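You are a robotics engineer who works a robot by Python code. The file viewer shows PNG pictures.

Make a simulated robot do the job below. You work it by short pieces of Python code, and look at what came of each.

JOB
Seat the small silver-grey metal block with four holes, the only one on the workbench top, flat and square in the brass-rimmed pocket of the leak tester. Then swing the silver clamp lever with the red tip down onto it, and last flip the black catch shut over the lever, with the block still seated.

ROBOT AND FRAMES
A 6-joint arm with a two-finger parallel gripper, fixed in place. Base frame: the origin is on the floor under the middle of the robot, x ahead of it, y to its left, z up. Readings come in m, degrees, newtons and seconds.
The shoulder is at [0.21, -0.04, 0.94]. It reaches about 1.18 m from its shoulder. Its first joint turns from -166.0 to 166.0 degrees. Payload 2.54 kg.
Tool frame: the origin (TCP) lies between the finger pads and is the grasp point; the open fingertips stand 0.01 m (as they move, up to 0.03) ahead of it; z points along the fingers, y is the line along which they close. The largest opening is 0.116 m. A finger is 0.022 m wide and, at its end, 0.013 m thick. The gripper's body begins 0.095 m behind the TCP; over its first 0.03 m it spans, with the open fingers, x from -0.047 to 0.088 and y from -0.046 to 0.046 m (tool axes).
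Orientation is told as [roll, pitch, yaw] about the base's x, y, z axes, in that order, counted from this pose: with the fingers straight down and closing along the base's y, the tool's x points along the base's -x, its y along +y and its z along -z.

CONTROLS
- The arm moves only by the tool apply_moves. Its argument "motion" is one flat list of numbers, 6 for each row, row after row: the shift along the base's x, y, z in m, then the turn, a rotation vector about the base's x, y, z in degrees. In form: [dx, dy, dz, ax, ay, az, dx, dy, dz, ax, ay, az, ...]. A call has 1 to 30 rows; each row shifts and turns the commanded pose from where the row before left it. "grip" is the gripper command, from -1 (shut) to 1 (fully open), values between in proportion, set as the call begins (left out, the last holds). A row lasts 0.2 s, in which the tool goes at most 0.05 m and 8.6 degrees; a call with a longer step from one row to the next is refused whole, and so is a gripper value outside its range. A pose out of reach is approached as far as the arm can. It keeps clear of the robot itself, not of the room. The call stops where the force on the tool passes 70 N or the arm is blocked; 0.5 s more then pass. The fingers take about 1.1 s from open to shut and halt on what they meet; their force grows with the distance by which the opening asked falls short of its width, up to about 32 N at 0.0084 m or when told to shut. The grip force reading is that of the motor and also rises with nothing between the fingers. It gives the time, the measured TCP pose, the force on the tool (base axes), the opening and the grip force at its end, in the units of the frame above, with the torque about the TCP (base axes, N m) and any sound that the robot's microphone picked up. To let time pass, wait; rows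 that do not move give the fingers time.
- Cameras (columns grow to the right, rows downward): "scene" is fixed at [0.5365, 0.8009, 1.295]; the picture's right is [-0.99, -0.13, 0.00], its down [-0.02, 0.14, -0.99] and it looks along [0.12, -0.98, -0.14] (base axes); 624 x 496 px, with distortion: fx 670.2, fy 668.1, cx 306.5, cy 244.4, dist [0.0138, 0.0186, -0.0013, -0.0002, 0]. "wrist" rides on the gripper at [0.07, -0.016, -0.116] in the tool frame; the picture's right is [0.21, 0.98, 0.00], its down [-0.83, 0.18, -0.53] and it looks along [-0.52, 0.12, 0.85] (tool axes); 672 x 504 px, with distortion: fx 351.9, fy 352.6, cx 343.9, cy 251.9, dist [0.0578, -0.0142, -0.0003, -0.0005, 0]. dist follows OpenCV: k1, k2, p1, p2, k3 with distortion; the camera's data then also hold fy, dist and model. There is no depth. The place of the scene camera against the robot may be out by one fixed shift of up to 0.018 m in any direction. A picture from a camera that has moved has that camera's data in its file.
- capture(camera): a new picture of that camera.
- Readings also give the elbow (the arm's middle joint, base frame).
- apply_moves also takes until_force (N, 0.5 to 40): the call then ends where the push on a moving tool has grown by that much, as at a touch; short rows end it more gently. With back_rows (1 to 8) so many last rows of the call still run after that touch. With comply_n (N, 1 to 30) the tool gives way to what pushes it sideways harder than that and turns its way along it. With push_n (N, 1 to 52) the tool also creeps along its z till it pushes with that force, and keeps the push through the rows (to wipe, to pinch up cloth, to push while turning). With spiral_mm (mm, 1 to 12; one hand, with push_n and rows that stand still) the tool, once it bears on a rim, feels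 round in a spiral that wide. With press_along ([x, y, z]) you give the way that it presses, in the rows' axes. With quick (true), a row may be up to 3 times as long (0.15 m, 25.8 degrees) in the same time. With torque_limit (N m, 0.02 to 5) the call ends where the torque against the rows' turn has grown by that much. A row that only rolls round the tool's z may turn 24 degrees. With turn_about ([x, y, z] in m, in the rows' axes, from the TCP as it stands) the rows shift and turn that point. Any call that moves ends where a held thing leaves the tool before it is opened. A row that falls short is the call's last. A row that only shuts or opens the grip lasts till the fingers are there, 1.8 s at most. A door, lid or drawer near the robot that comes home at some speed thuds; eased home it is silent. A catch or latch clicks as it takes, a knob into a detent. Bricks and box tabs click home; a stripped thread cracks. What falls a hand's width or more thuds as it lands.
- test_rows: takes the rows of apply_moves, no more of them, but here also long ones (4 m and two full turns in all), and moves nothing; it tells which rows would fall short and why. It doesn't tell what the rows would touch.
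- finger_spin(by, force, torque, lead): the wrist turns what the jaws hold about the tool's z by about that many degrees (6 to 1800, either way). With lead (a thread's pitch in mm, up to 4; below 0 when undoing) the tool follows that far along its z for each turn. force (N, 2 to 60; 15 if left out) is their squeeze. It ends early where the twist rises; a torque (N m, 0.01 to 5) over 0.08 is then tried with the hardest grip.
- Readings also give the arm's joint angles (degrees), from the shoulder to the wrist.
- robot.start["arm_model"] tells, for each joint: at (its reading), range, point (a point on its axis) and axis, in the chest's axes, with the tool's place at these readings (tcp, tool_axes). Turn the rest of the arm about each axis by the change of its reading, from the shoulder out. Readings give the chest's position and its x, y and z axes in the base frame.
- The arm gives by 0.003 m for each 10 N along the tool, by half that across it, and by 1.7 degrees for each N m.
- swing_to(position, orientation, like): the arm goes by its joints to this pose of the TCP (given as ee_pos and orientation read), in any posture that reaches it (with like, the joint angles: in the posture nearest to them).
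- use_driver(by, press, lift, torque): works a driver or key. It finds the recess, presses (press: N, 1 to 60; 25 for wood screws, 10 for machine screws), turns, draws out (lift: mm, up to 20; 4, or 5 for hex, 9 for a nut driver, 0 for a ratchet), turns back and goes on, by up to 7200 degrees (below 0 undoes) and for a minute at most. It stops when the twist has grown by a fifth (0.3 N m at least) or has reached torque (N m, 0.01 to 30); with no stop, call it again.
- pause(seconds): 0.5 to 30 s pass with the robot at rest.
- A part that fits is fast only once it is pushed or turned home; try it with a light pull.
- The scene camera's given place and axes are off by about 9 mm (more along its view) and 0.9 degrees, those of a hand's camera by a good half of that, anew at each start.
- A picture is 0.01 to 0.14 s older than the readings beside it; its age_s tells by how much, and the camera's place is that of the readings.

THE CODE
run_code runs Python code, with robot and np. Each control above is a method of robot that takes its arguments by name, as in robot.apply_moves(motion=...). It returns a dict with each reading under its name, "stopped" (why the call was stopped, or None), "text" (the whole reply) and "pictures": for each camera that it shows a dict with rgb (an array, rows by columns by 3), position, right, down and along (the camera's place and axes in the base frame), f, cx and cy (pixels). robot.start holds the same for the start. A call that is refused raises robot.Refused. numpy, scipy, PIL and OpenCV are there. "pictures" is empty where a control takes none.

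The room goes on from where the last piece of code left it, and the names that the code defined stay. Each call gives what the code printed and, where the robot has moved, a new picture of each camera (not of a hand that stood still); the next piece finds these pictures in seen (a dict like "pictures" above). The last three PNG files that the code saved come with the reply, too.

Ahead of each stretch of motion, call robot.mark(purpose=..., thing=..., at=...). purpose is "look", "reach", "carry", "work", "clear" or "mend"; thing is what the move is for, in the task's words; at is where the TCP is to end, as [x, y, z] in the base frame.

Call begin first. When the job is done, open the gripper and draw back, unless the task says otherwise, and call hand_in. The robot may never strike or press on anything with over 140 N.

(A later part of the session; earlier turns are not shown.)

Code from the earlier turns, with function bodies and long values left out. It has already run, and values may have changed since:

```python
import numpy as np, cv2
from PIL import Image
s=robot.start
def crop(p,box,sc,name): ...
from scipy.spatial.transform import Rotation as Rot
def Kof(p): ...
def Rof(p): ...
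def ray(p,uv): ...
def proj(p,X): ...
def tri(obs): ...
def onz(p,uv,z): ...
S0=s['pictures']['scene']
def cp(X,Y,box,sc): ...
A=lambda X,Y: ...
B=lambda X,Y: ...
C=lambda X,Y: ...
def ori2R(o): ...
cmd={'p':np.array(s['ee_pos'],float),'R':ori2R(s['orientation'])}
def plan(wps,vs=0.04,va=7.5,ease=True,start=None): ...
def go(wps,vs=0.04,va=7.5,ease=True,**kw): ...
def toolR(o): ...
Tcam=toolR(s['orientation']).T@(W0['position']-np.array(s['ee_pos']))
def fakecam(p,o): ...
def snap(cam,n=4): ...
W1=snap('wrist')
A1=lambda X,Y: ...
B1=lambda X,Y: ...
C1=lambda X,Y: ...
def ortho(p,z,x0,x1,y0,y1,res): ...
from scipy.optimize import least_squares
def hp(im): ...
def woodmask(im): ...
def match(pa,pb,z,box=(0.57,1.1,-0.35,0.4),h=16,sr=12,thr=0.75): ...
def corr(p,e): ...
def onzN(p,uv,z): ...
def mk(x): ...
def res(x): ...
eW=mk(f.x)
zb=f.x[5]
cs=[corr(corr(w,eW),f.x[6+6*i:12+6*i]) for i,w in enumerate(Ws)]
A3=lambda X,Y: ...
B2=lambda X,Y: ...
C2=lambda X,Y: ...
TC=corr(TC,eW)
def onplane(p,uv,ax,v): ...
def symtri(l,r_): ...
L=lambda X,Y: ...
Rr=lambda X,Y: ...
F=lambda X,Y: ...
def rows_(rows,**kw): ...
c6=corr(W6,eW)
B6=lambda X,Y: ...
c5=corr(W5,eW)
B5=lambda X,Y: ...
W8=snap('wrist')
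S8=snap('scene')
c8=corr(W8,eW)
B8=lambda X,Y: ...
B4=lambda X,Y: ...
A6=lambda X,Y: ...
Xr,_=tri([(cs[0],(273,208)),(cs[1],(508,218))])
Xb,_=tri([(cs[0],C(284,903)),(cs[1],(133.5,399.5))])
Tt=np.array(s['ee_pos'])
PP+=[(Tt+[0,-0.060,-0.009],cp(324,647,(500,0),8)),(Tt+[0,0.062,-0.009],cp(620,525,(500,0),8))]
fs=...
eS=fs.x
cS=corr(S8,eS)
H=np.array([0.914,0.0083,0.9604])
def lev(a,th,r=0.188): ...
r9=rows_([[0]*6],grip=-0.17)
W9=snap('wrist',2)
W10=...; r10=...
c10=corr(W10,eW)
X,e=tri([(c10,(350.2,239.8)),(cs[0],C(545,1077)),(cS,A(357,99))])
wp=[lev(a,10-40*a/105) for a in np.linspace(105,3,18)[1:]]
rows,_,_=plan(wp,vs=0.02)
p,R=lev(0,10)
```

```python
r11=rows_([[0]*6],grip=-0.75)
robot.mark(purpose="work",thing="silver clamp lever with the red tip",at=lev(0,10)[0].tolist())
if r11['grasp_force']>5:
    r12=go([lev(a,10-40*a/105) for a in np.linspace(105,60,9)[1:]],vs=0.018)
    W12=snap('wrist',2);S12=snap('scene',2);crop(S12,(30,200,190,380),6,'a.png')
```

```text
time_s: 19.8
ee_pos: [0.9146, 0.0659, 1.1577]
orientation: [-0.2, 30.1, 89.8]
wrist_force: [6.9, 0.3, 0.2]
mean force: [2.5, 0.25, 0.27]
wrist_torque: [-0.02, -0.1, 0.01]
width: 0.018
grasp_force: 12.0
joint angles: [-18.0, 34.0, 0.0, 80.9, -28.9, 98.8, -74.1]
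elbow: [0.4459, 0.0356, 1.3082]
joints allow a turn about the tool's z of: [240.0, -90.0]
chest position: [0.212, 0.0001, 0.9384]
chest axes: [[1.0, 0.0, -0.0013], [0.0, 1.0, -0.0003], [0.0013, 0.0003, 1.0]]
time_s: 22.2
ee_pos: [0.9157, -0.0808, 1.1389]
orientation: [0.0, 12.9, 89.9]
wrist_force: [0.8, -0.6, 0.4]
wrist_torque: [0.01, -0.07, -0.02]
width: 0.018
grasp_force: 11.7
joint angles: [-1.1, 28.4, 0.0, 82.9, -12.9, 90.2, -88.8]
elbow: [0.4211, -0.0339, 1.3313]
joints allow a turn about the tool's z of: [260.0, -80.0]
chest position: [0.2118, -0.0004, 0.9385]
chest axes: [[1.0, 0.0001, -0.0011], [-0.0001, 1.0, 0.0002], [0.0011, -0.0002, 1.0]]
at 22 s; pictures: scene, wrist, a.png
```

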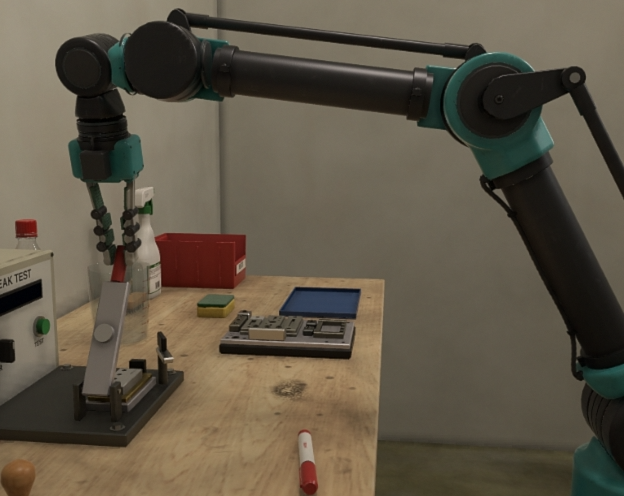

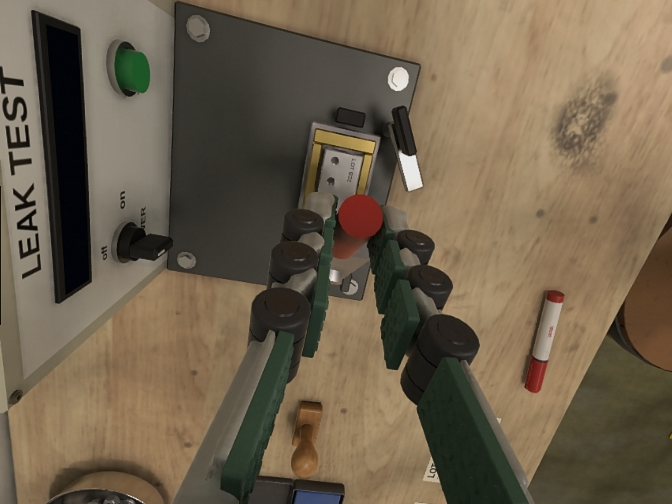

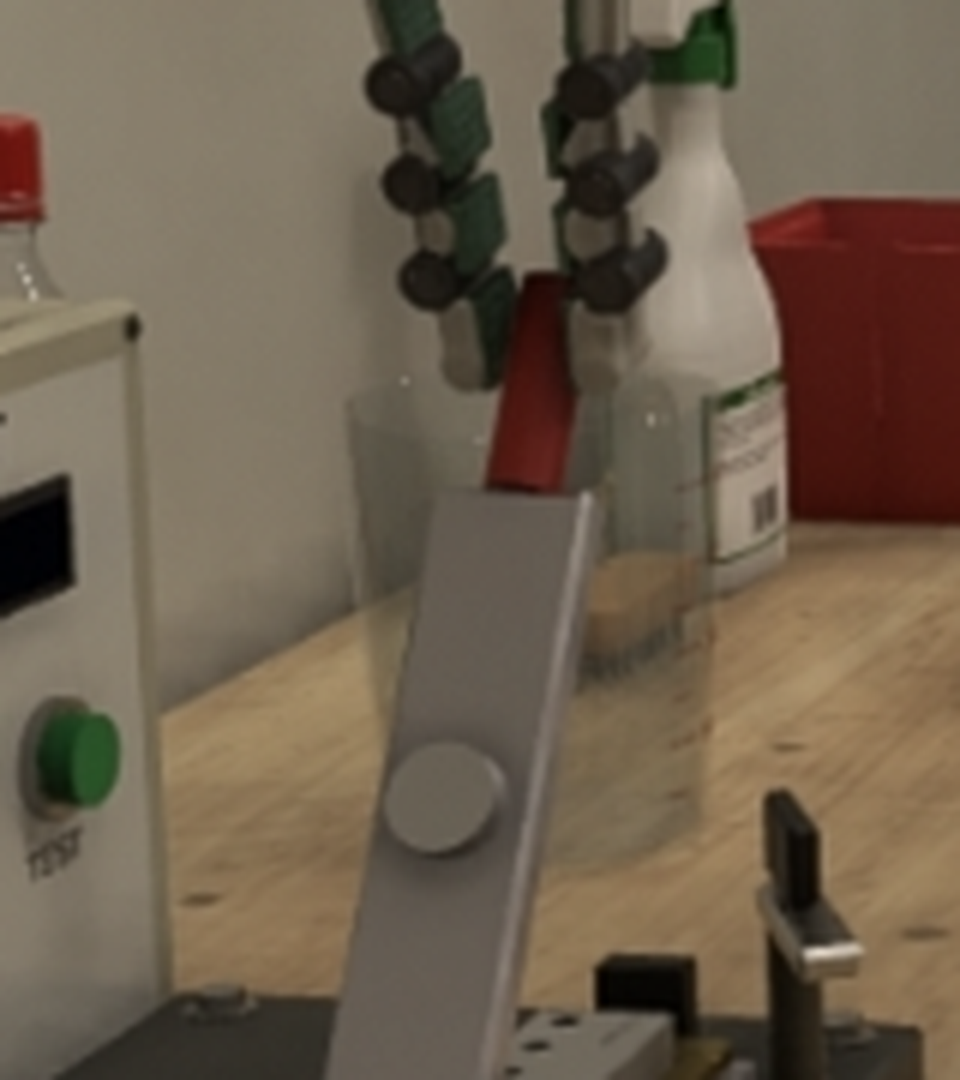

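```python
H[0]=0.9148
r13=go([lev(a,10-40*a/105) for a in np.linspace(60,3.5,11)[1:]],vs=0.018)
if not r13['stopped']:
    r14=rows_([[0,0,-0.004,0,0,0]]*6,until_force=4)
W14=snap('wrist');S14=snap('scene');crop(S14,(60,310,200,450),8,'a.png');crop(W14,(240,120,560,400),4,'b.png')
```

```text
time_s: 25.0
ee_pos: [0.915, -0.1811, 0.9888]
orientation: [-0.2, -9.0, 90.0]
wrist_force: [4.0, 5.1, -0.6]
wrist_torque: [0.14, -0.05, -0.03]
width: 0.018
grasp_force: 12.1
joint angles: [14.2, 32.5, 0.0, 102.2, 8.8, 91.9, -104.0]
elbow: [0.4413, -0.1004, 1.3163]
joints allow a turn about the tool's z of: [270.0, -60.0]
chest position: [0.2105, 0.0003, 0.9396]
chest axes: [[1.0, 0.0, -0.0011], [0.0, 1.0, 0.0003], [0.0011, -0.0003, 1.0]]
time_s: 26.1
ee_pos: [0.9144, -0.1798, 0.9843]
orientation: [-0.2, -9.3, 90.0]
wrist_force: [2.1, 2.9, -1.0]
wrist_torque: [0.07, 0.0, 0.03]
width: 0.018
grasp_force: 12.3
joint angles: [14.3, 32.7, 0.0, 102.7, 9.0, 92.0, -104.1]
elbow: [0.4432, -0.1002, 1.3149]
joints allow a turn about the tool's z of: [270.0, -60.0]
chest position: [0.2104, 0.0001, 0.9396]
chest axes: [[1.0, 0.0, -0.001], [0.0, 1.0, 0.0005], [0.001, -0.0005, 1.0]]
heard: thud
stopped in row 3: the force on the tool changed by as much as was asked; the commanded pose now lies on the row's line, as far along as the tool got
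at 26 s; pictures: scene, wrist, a.png, b.png
```

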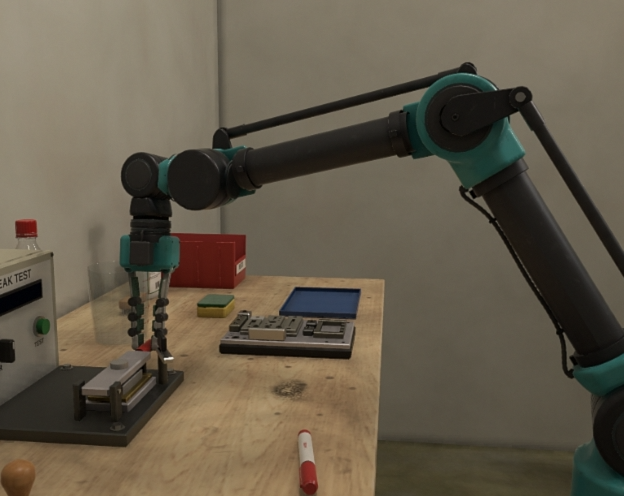

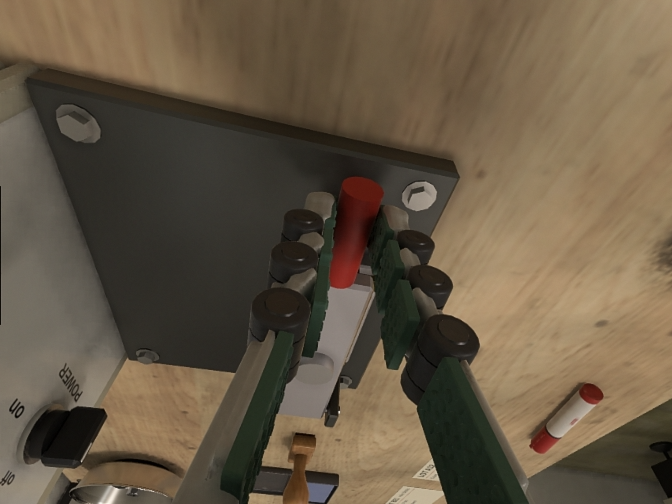

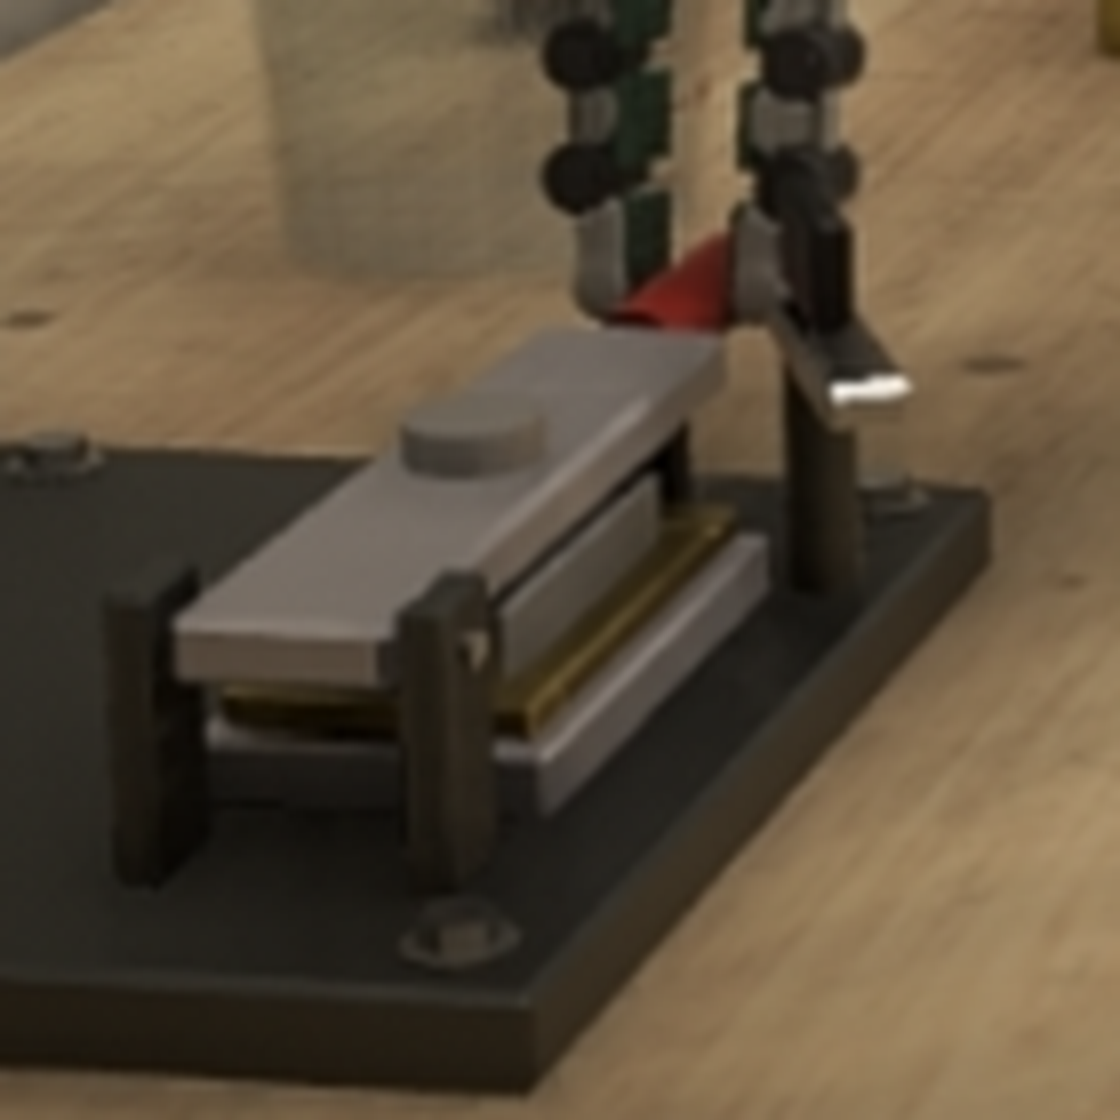

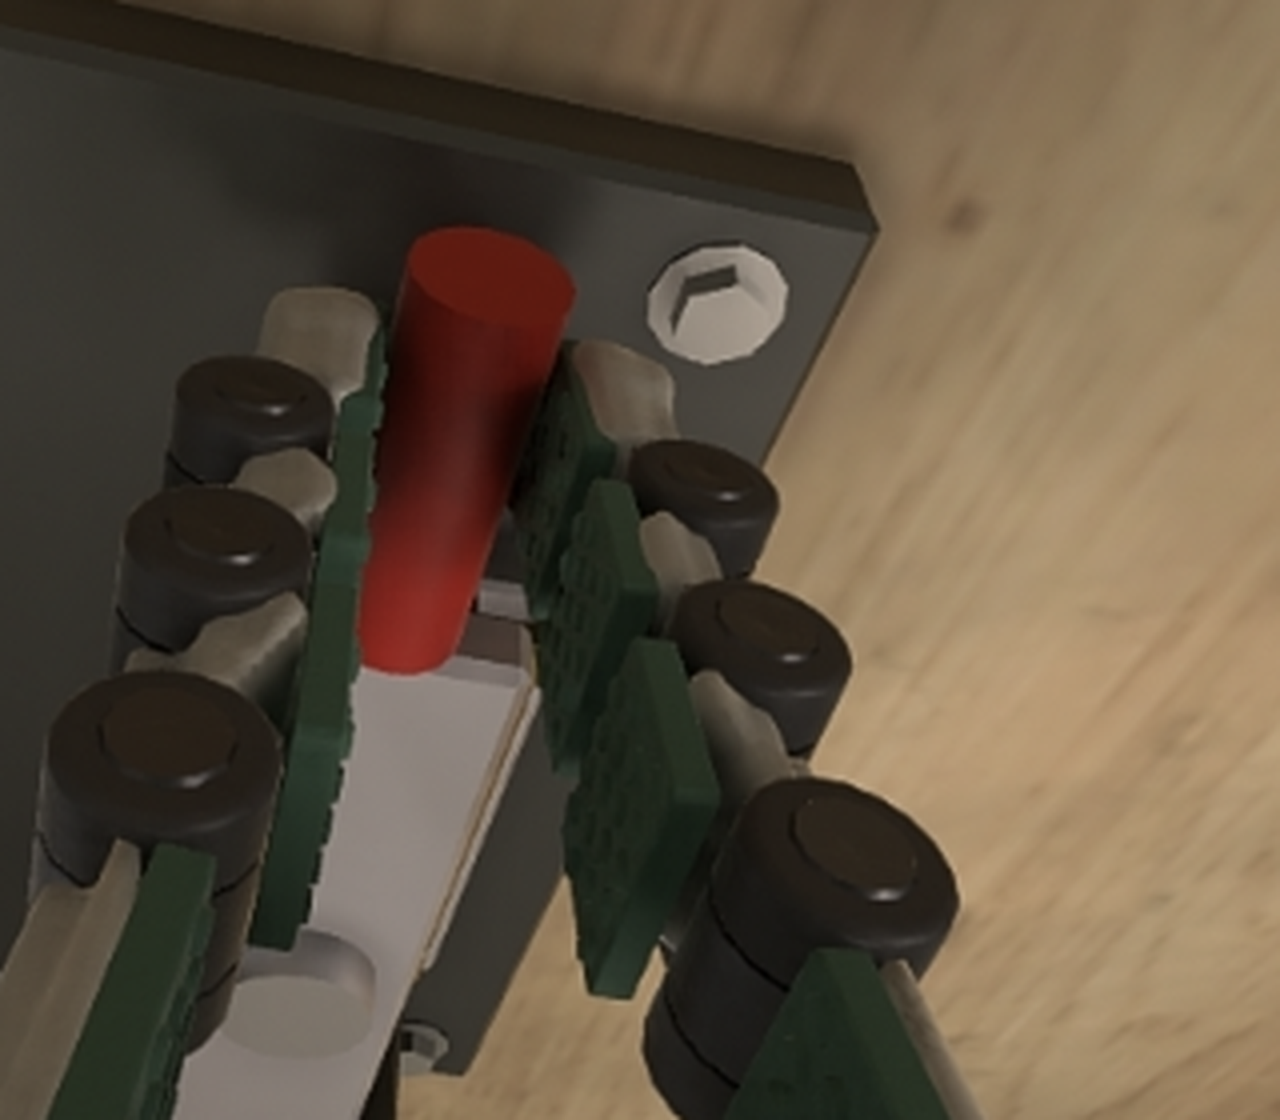

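```python
A14=lambda X,Y:cp(X,Y,(60,310),8);B14=lambda X,Y:cp(X,Y,(240,120),4);c14=corr(W14,eW)
print('far top corner',tri([(cS,A14(712,336)),(c14,B14(520,686))]))
print('far bot corner',tri([(cS,A14(722,383)),(c14,B14(526,624))]))
print('near top',onplane(cS,A14(378,640),1,0.0083),onplane(cS,A14(378,686),1,0.0083))
print('red end',onplane(c14,B14(492,277),1,0.0083-0.2025))
print('bar tip top/bottom',onplane(cS,A14(868,381),1,-0.089),onplane(cS,A14(868,421),1,-0.089))
E8=lambda X,Y:cp(X,Y,(450,20),4);A10=lambda X,Y:cp(X,Y,(290,0),4.5)
c12=corr(W12,eW)
for z in (0.995,0.997,0.999):
    q8=np.array([onz(c8,E8(*u),z) for u in [(496,167),(590,138),(552,690),(475,708)]])
    q6=np.array([onz(c6,B6(*u),z) for u in [(1012,153),(1066,135),(1088,484),(1043,499)]])
    print(z,q8.mean(0),q6.mean(0))
print(q8);d=q8[3]-q8[0];print(np.degrees(np.arctan2(d[1],d[0])))
print('post base',onz(c8,E8(112,255),0.920))
crop(W12,(370,90,440,200),9,'a.png');crop(S14,(110,335,180,395),16,'b.png')
```

```text
far top corner (array([ 0.8992, -0.1399,  0.9644]), [0.0011705748987464672, 0.0011705748987463366])
far bot corner (array([ 0.8984, -0.1414,  0.9546]), [0.0009618078469735126, 0.0009618078469734898])
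near top [0.9001 0.0083 0.9612] [0.9005 0.0083 0.9533]
red end [ 0.9154 -0.1942  0.958 ]
bar tip top/bottom [ 0.8511 -0.089   0.9751] [ 0.8513 -0.089   0.9676]
0.995 [ 0.8743 -0.1314  0.995 ] [ 0.8743 -0.1305  0.995 ]
0.997 [ 0.8757 -0.1317  0.997 ] [ 0.875  -0.1306  0.997 ]
0.999 [ 0.8771 -0.1319  0.999 ] [ 0.8758 -0.1307  0.999 ]
[[ 0.8869 -0.1445  0.999 ]
 [ 0.883  -0.1465  0.999 ]
 [ 0.8673 -0.1193  0.999 ]
 [ 0.8712 -0.1173  0.999 ]]
119.9410286612349
post base [ 0.8754 -0.1321  0.92  ]
at 26 s; pictures: a.png, b.png
```

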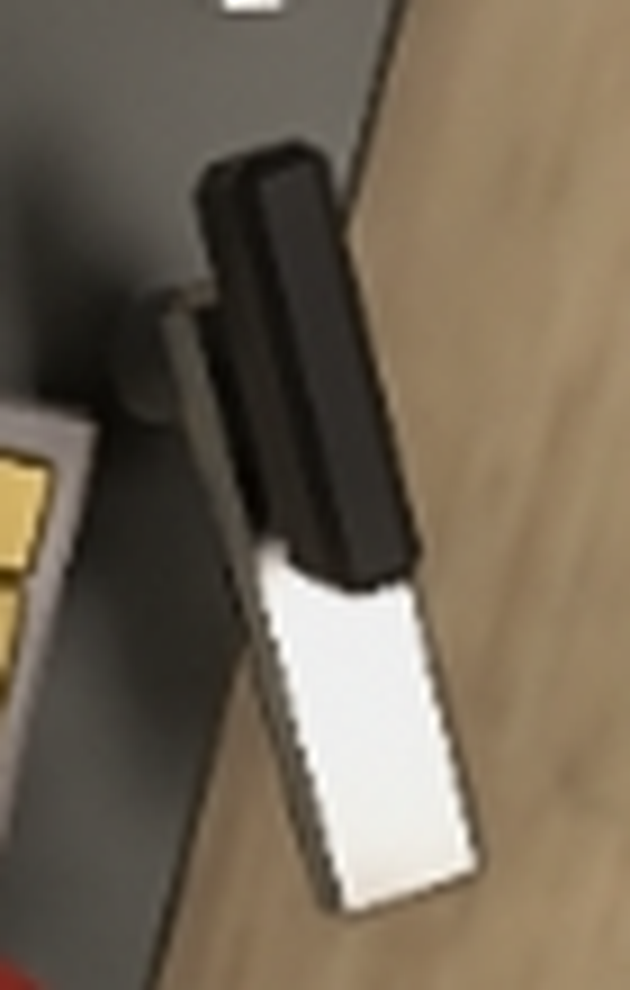

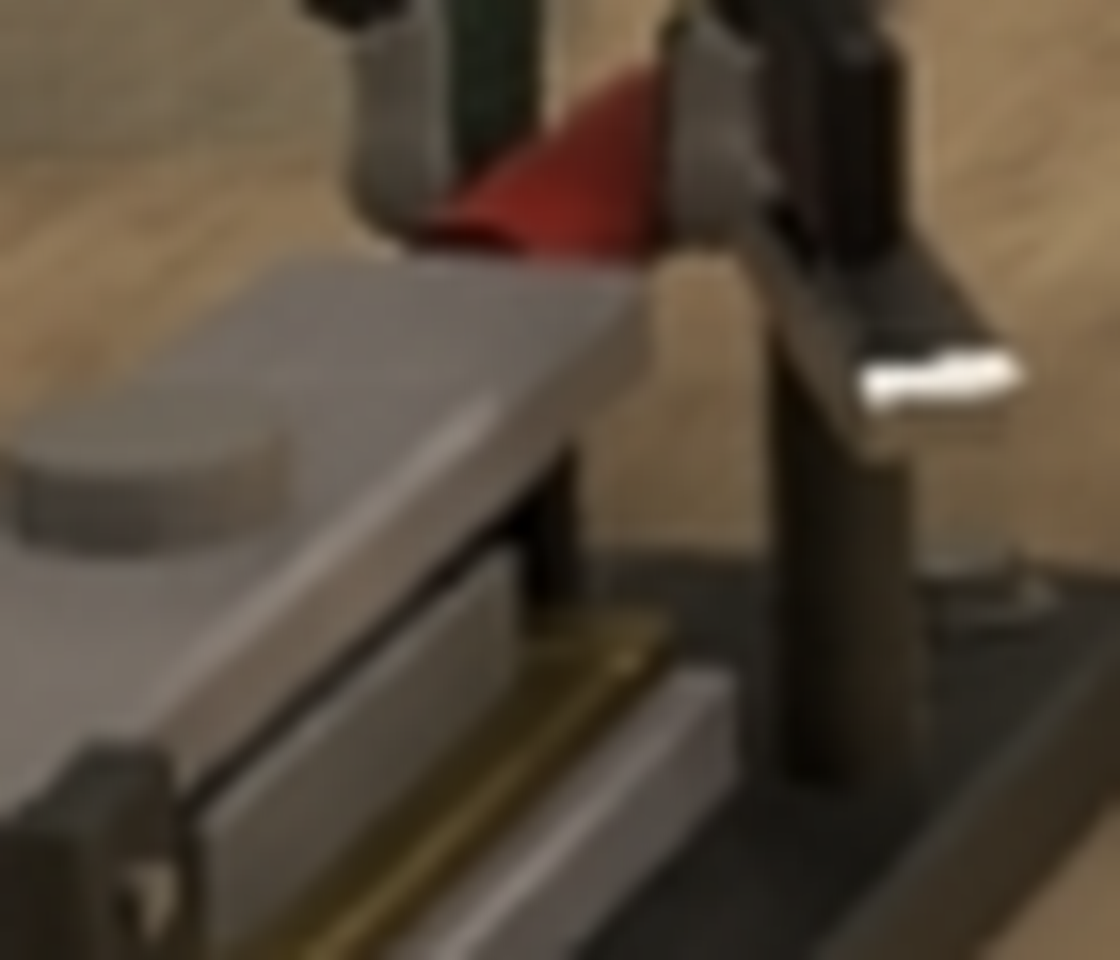

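```python
robot.mark(purpose="clear",thing="silver clamp lever with the red tip",at=cmd['p'].tolist())
r15=rows_([[0]*6],grip=-0.42)
Cc=np.array([0.8748,-0.1308,1.008])
robot.mark(purpose="reach",thing="black catch",at=Cc.tolist())
r16=go([((0.911,-0.176,1.035),(0,-4,99)),((0.880,-0.137,1.048),(0,0,118)),((Cc[0],Cc[1],1.03),(0,0,120)),(Cc,(0,0,120))],vs=0.025)
W16=snap('wrist');S16=snap('scene');crop(S16,(70,300,210,440),8,'a.png');crop(W16,(220,120,500,400),4,'b.png')
```

```text
time_s: 27.6
ee_pos: [0.9148, -0.1814, 0.9844]
orientation: [-0.2, -8.8, 89.9]
wrist_force: [0.0, -0.2, -0.5]
mean force: [0.35, 0.81, -0.08]
wrist_torque: [0.0, 0.01, -0.01]
width: 0.0343
grasp_force: 0.0
joint angles: [14.2, 32.6, 0.0, 102.7, 8.6, 91.9, -104.1]
elbow: [0.4418, -0.098, 1.3128]
joints allow a turn about the tool's z of: [270.0, -60.0]
chest position: [0.2103, -0.0001, 0.9396]
chest axes: [[1.0, 0.0, -0.001], [0.0, 1.0, 0.0007], [0.001, -0.0007, 1.0]]
time_s: 30.3
ee_pos: [0.8759, -0.1341, 1.0077]
orientation: [0.4, 0.6, 120.0]
wrist_force: [-0.4, 0.0, 0.0]
wrist_torque: [0.0, 0.0, 0.0]
width: 0.0343
grasp_force: 0.1
joint angles: [7.7, 24.7, 0.0, 103.4, -0.6, 89.9, -127.7]
elbow: [0.3945, -0.0657, 1.3417]
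joints allow a turn about the tool's z of: [300.0, -40.0]
chest position: [0.2103, 0.0002, 0.9396]
chest axes: [[1.0, 0.0, -0.001], [0.0, 1.0, 0.0005], [0.001, -0.0005, 1.0]]
at 30 s; pictures: scene, wrist, a.png, b.png
```

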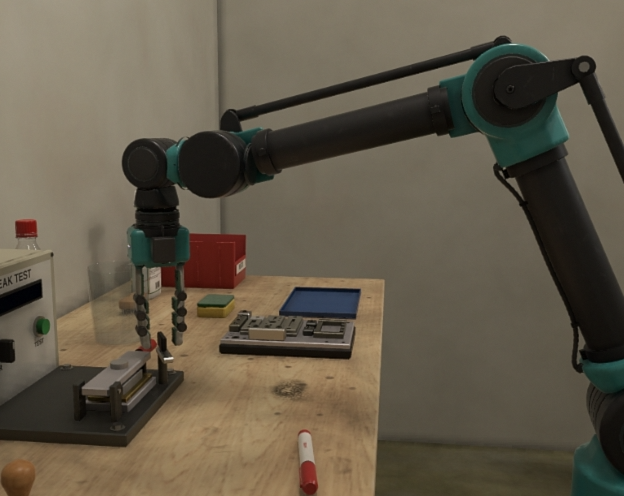

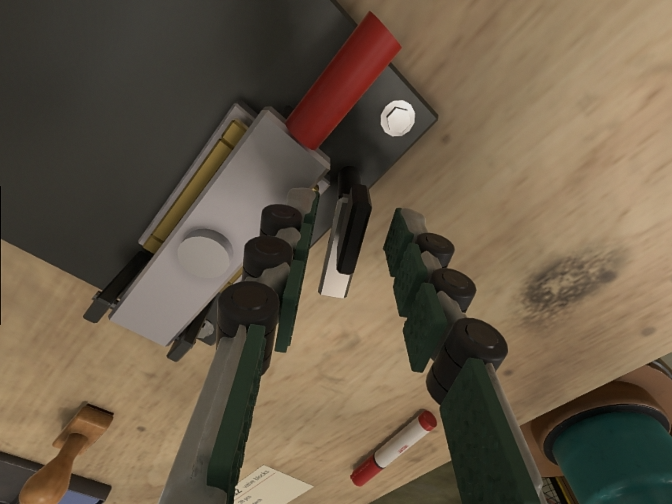

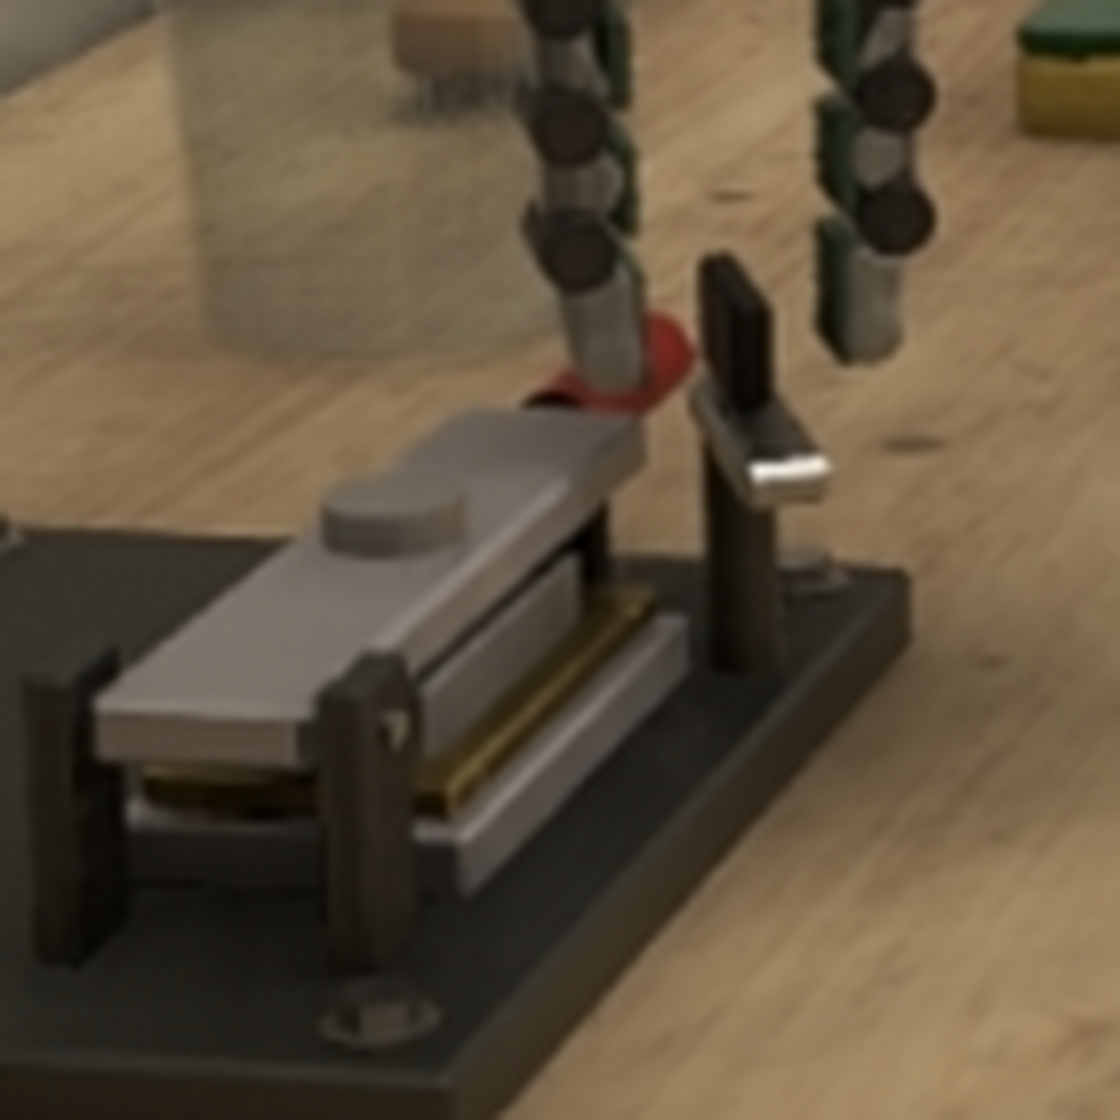

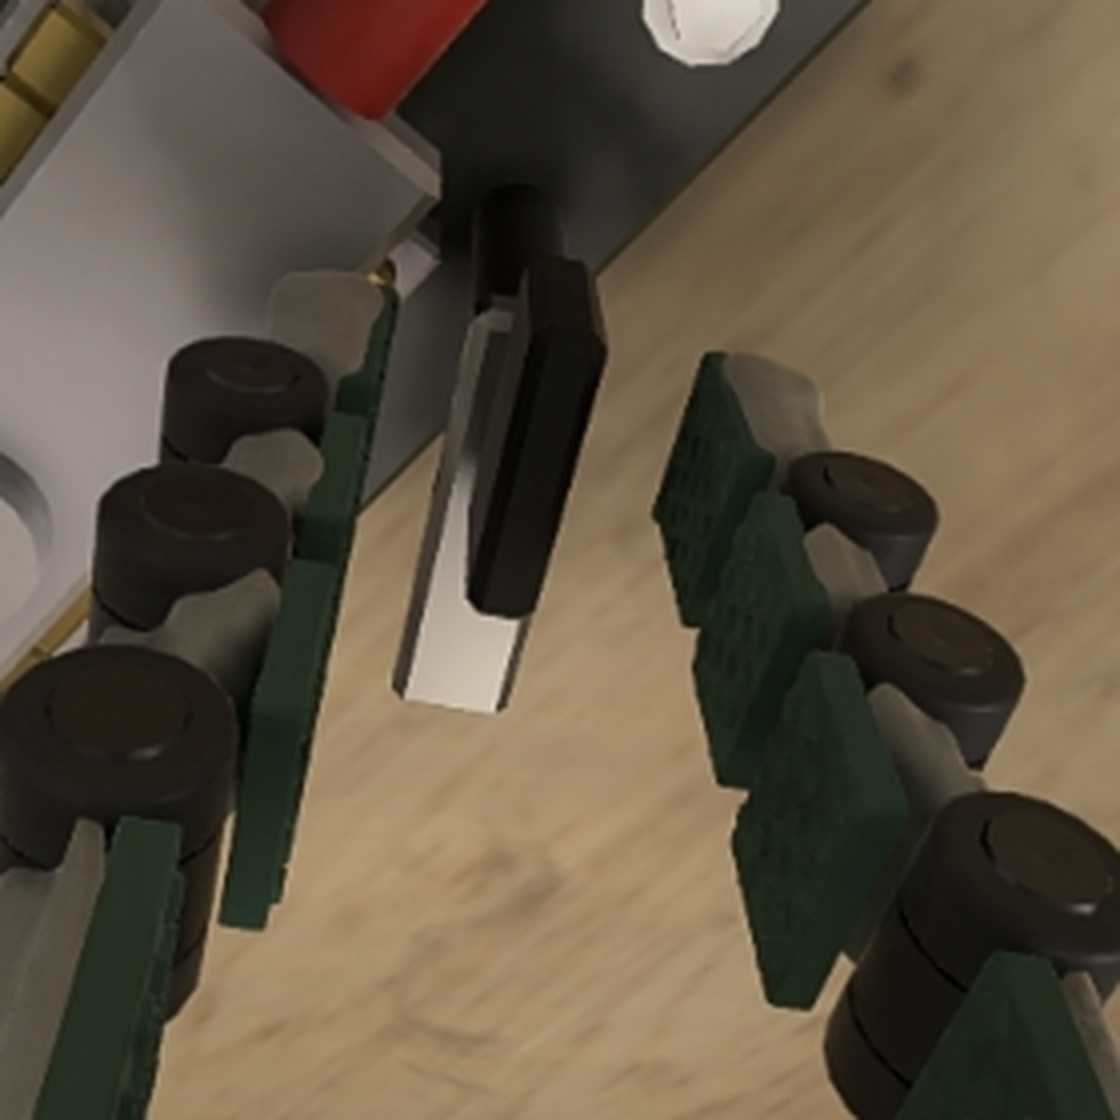

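```python
c16=corr(W16,eW);B16=lambda X,Y:cp(X,Y,(220,120),4)
q=np.array([onz(c16,B16(*u),0.996) for u in [(550,355),(592,362),(522,617),(486,612)]]);print(q,q.mean(0))
print(np.array([onplane(TC,B16(*u),2,0.0117) for u in [(550,355),(592,362),(522,617),(486,612)]]).mean(0))
print(tri([(c16,B16(486,612)),(c8,E8(475,708)),(c6,B6(1043,499)),(cs[2],C2(447,580))]))
print(tri([(c16,B16(418,194)),(c14,B14(520,686))]),tri([(c16,B16(418,194)),(cS,A14(712,336))]))
print(tri([(c16,B16(405,699)),(c8,E8(290,930)),(c6,B6(981,701)),(c10,A10(577,385))]))
```

```text
[[ 0.8845 -0.1446  0.996 ]
 [ 0.8809 -0.1468  0.996 ]
 [ 0.865  -0.1195  0.996 ]
 [ 0.8684 -0.1173  0.996 ]] [ 0.8747 -0.132   0.996 ]
[-0.0027 -0.0007  0.0117]
(array([ 0.8683, -0.1159,  0.9954]), [0.0010013084470689962, 0.00029420363608904313, 0.0009320705610538662, 0.0004493332195291658])
(array([ 0.8979, -0.1387,  0.9628]), [0.0002692931011313776, 0.0002692931011313463]) (array([ 0.8993, -0.1389,  0.9648]), [0.0007485389830581581, 0.0007485389830582725])
(array([ 0.8554, -0.086 ,  0.9723]), [0.0004567172682886339, 0.00029939406664788223, 0.000581662913361413, 0.00011603596692030588])
at 30 s; pictures: none, as the robot has not moved
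```

```python
r17=rows_([[-0.0006,0.0026,0,0.6,0,0]]+[[0]*6]*2,grip=-0.95)
cmd['p']=np.array([0.8748,-0.1308,1.008]);cmd['R']=ori2R((0,0,120))
if r17['grasp_force']>6 and r17['width']<0.012:
    robot.mark(purpose="work",thing="black catch",at=Cc.tolist())
    steps=[4]+[8]*13+[6,4,2]
    print(sum(steps))
    r18=rows_([[0,0,0,0,0,-a] for a in steps],torque_limit=0.5)
W18=snap('wrist');S18=snap('scene');crop(S18,(70,300,210,440),8,'a.png');crop(W18,(220,120,500,400),4,'b.png')
```

```text
time_s: 31.0
ee_pos: [0.8746, -0.1299, 1.0072]
orientation: [0.2, 0.0, 119.9]
wrist_force: [-3.8, -0.7, -0.6]
mean force: [-1.17, -0.32, -0.31]
wrist_torque: [-0.01, 0.05, -0.02]
width: 0.0079
grasp_force: 12.6
joint angles: [7.7, 24.7, 0.0, 103.3, -0.2, 90.1, -127.6]
elbow: [0.3974, -0.0651, 1.3461]
joints allow a turn about the tool's z of: [300.0, -40.0]
chest position: [0.2102, 0.0001, 0.9396]
chest axes: [[1.0, 0.0, -0.0009], [0.0, 1.0, 0.0006], [0.0009, -0.0006, 1.0]]
120
time_s: 34.7
ee_pos: [0.8772, -0.1308, 1.0064]
orientation: [-0.2, -0.2, -0.1]
wrist_force: [8.3, -5.5, -0.2]
wrist_torque: [-0.21, -0.28, 0.05]
width: 0.0079
grasp_force: 18.1
joint angles: [7.7, 24.6, 0.0, 103.3, -0.2, 89.6, -7.7]
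elbow: [0.3974, -0.0651, 1.3461]
joints allow a turn about the tool's z of: [180.0, -160.0]
chest position: [0.2112, -0.0019, 0.9397]
chest axes: [[1.0, -0.0001, -0.0013], [0.0001, 1.0, 0.0009], [0.0013, -0.0009, 1.0]]
at 35 s; pictures: scene, wrist, a.png, b.png
```

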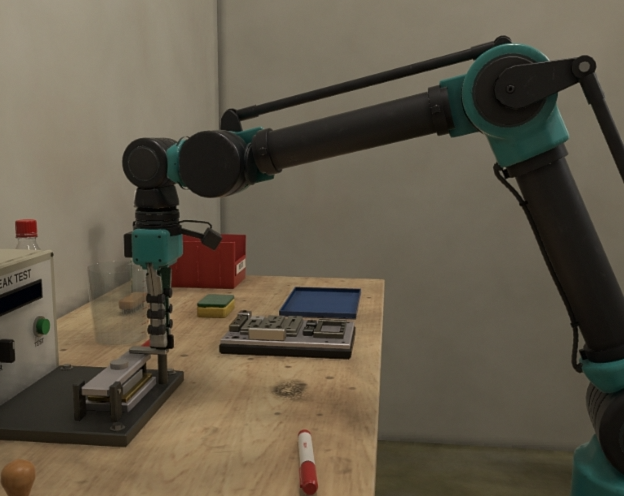

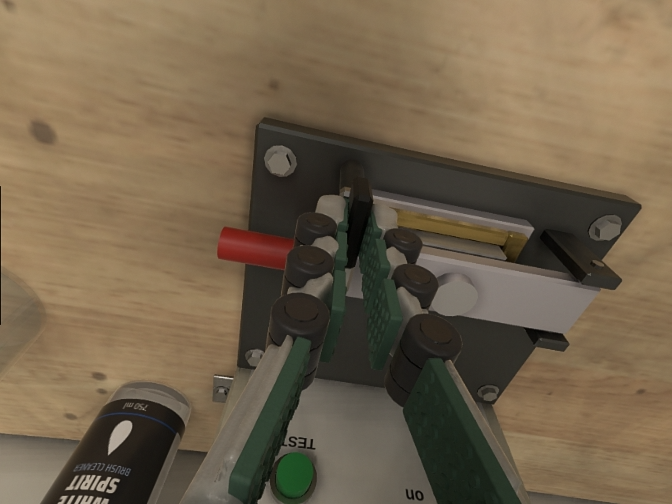

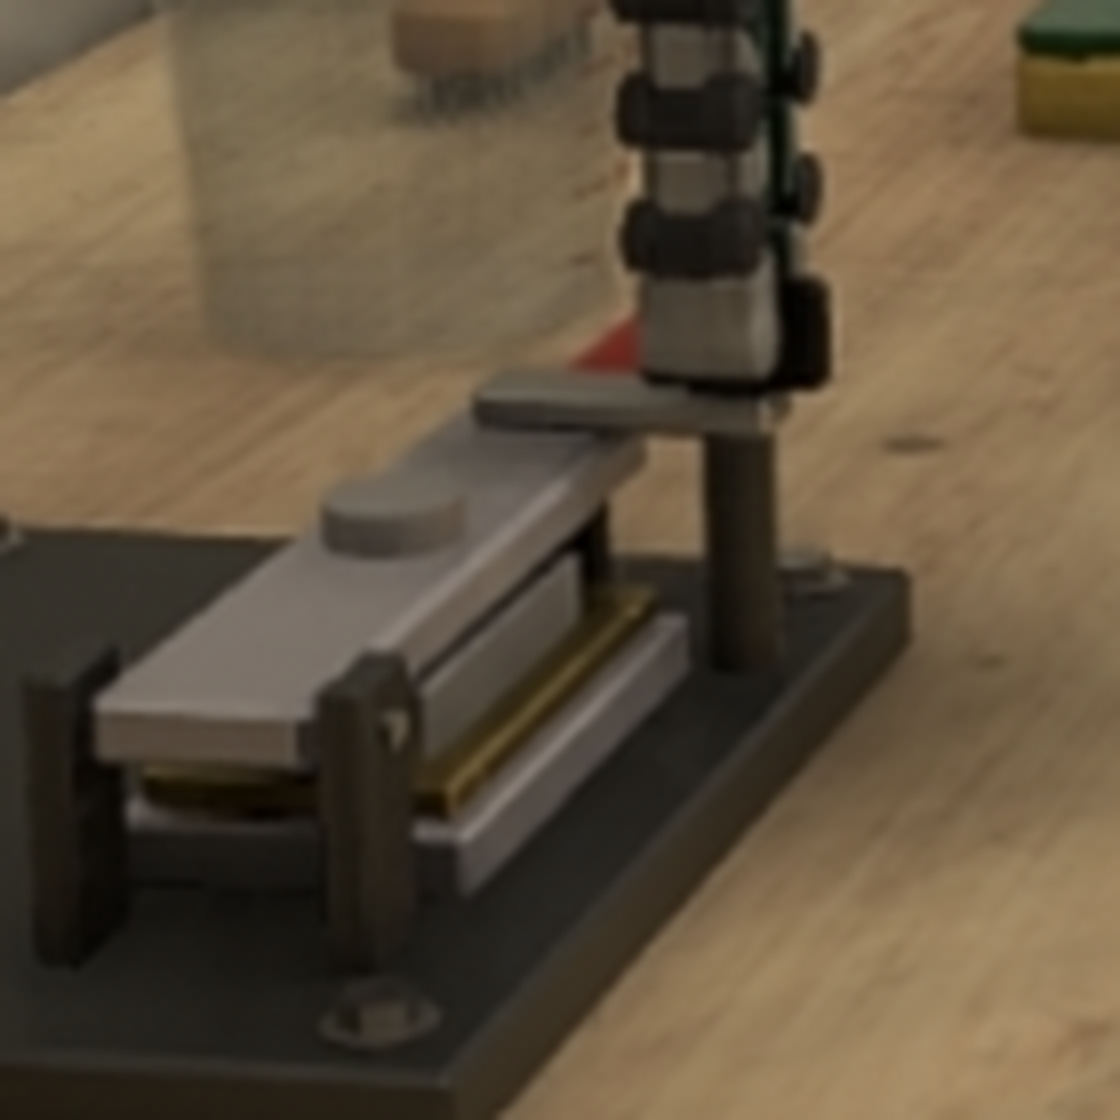

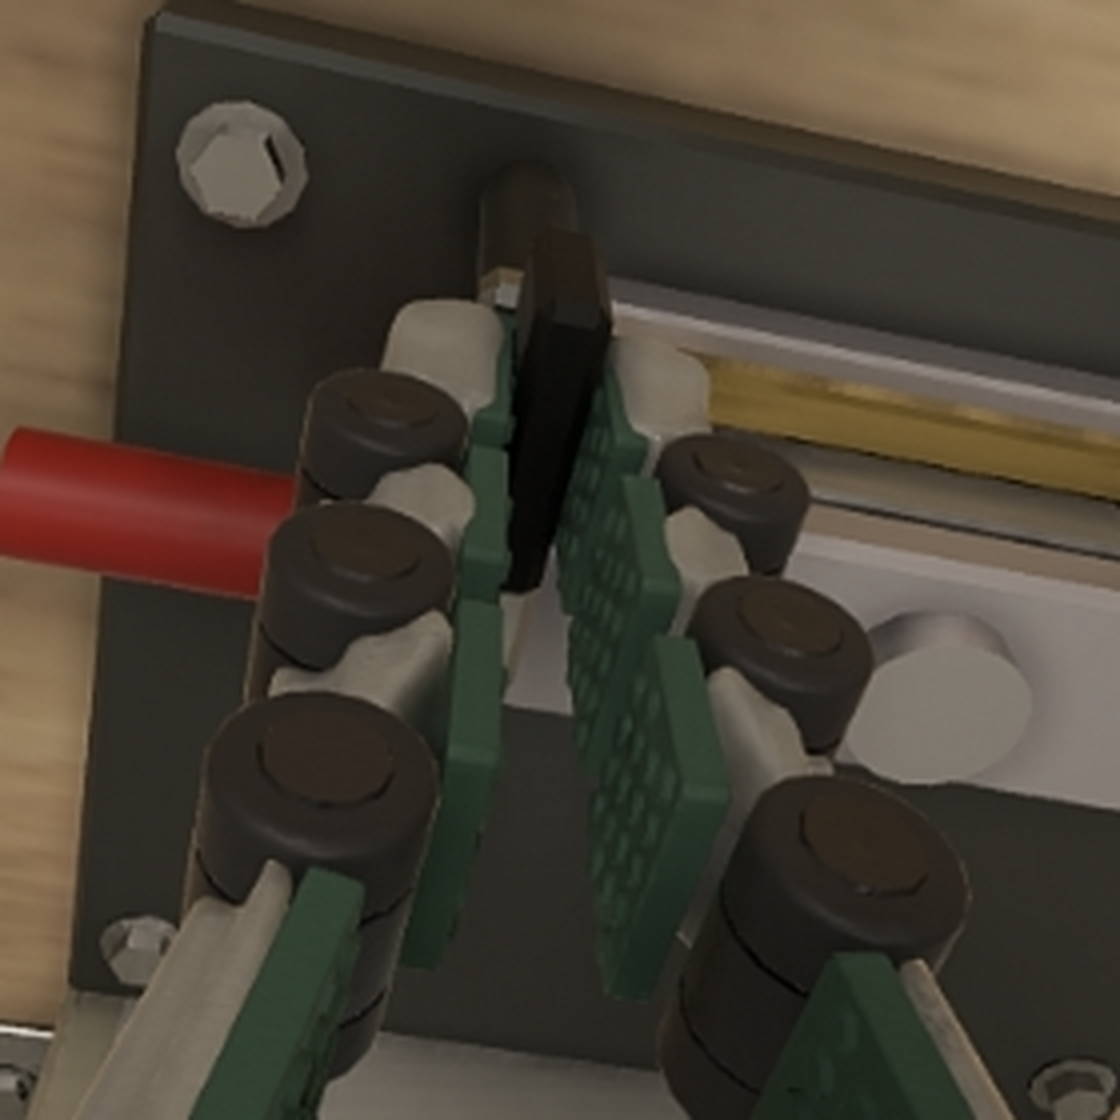

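```python
c18=corr(W18,eW)
q=np.array([onz(c18,B16(*u),0.996) for u in [(597,328),(524,592)]]);d=q[1]-q[0];hd=np.degrees(np.arctan2(d[1],d[0]));print(q,hd)
if abs(hd)<4:
    robot.mark(purpose="clear",thing="black catch",at=[0.80,-0.11,1.13])
    r19=rows_([[0]*6],grip=-0.45)
    r20=go([((0.868,-0.129,1.06),(0,0,0)),((0.80,-0.11,1.13),(0,0,0))],vs=0.03,grip=1)
    W20=snap('wrist');S20=snap('scene');crop(S20,(70,300,210,440),8,'a.png');crop(W20,(230,130,480,330),5,'b.png')
    Image.fromarray(ortho(corr(W20,eW),0.97,0.83,0.97,-0.21,0.04,0.00025)).save('c.png')
```

```text
[[ 0.8583 -0.1303  0.996 ]
 [ 0.8906 -0.1302  0.996 ]] 0.12293966103664436
time_s: 36.2
ee_pos: [0.8771, -0.1303, 1.0068]
orientation: [-0.2, -0.1, -0.1]
wrist_force: [-0.6, 0.7, 0.4]
mean force: [0.28, -0.75, -0.16]
wrist_torque: [0.03, -0.03, 0.03]
width: 0.0318
grasp_force: 0.0
joint angles: [7.7, 24.7, 0.0, 103.2, -0.2, 89.7, -7.7]
elbow: [0.3974, -0.0651, 1.3461]
joints allow a turn about the tool's z of: [180.0, -160.0]
chest position: [0.2109, -0.0014, 0.9398]
chest axes: [[1.0, 0.0, -0.001], [0.0, 1.0, 0.0005], [0.001, -0.0005, 1.0]]
time_s: 38.0
ee_pos: [0.7984, -0.1078, 1.1303]
orientation: [-0.1, 0.1, -0.1]
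wrist_force: [-0.8, -0.3, 0.2]
wrist_torque: [-0.02, -0.03, -0.02]
width: 0.1162
grasp_force: 0.0
joint angles: [6.4, 12.6, 0.0, 89.7, -0.2, 90.1, -6.4]
elbow: [0.3048, -0.0494, 1.3742]
joints allow a turn about the tool's z of: [170.0, -160.0]
chest position: [0.2108, -0.0014, 0.9398]
chest axes: [[1.0, 0.0, -0.0008], [0.0, 1.0, 0.0004], [0.0008, -0.0004, 1.0]]
at 38 s; pictures: scene, wrist, a.png, b.png, c.png
```

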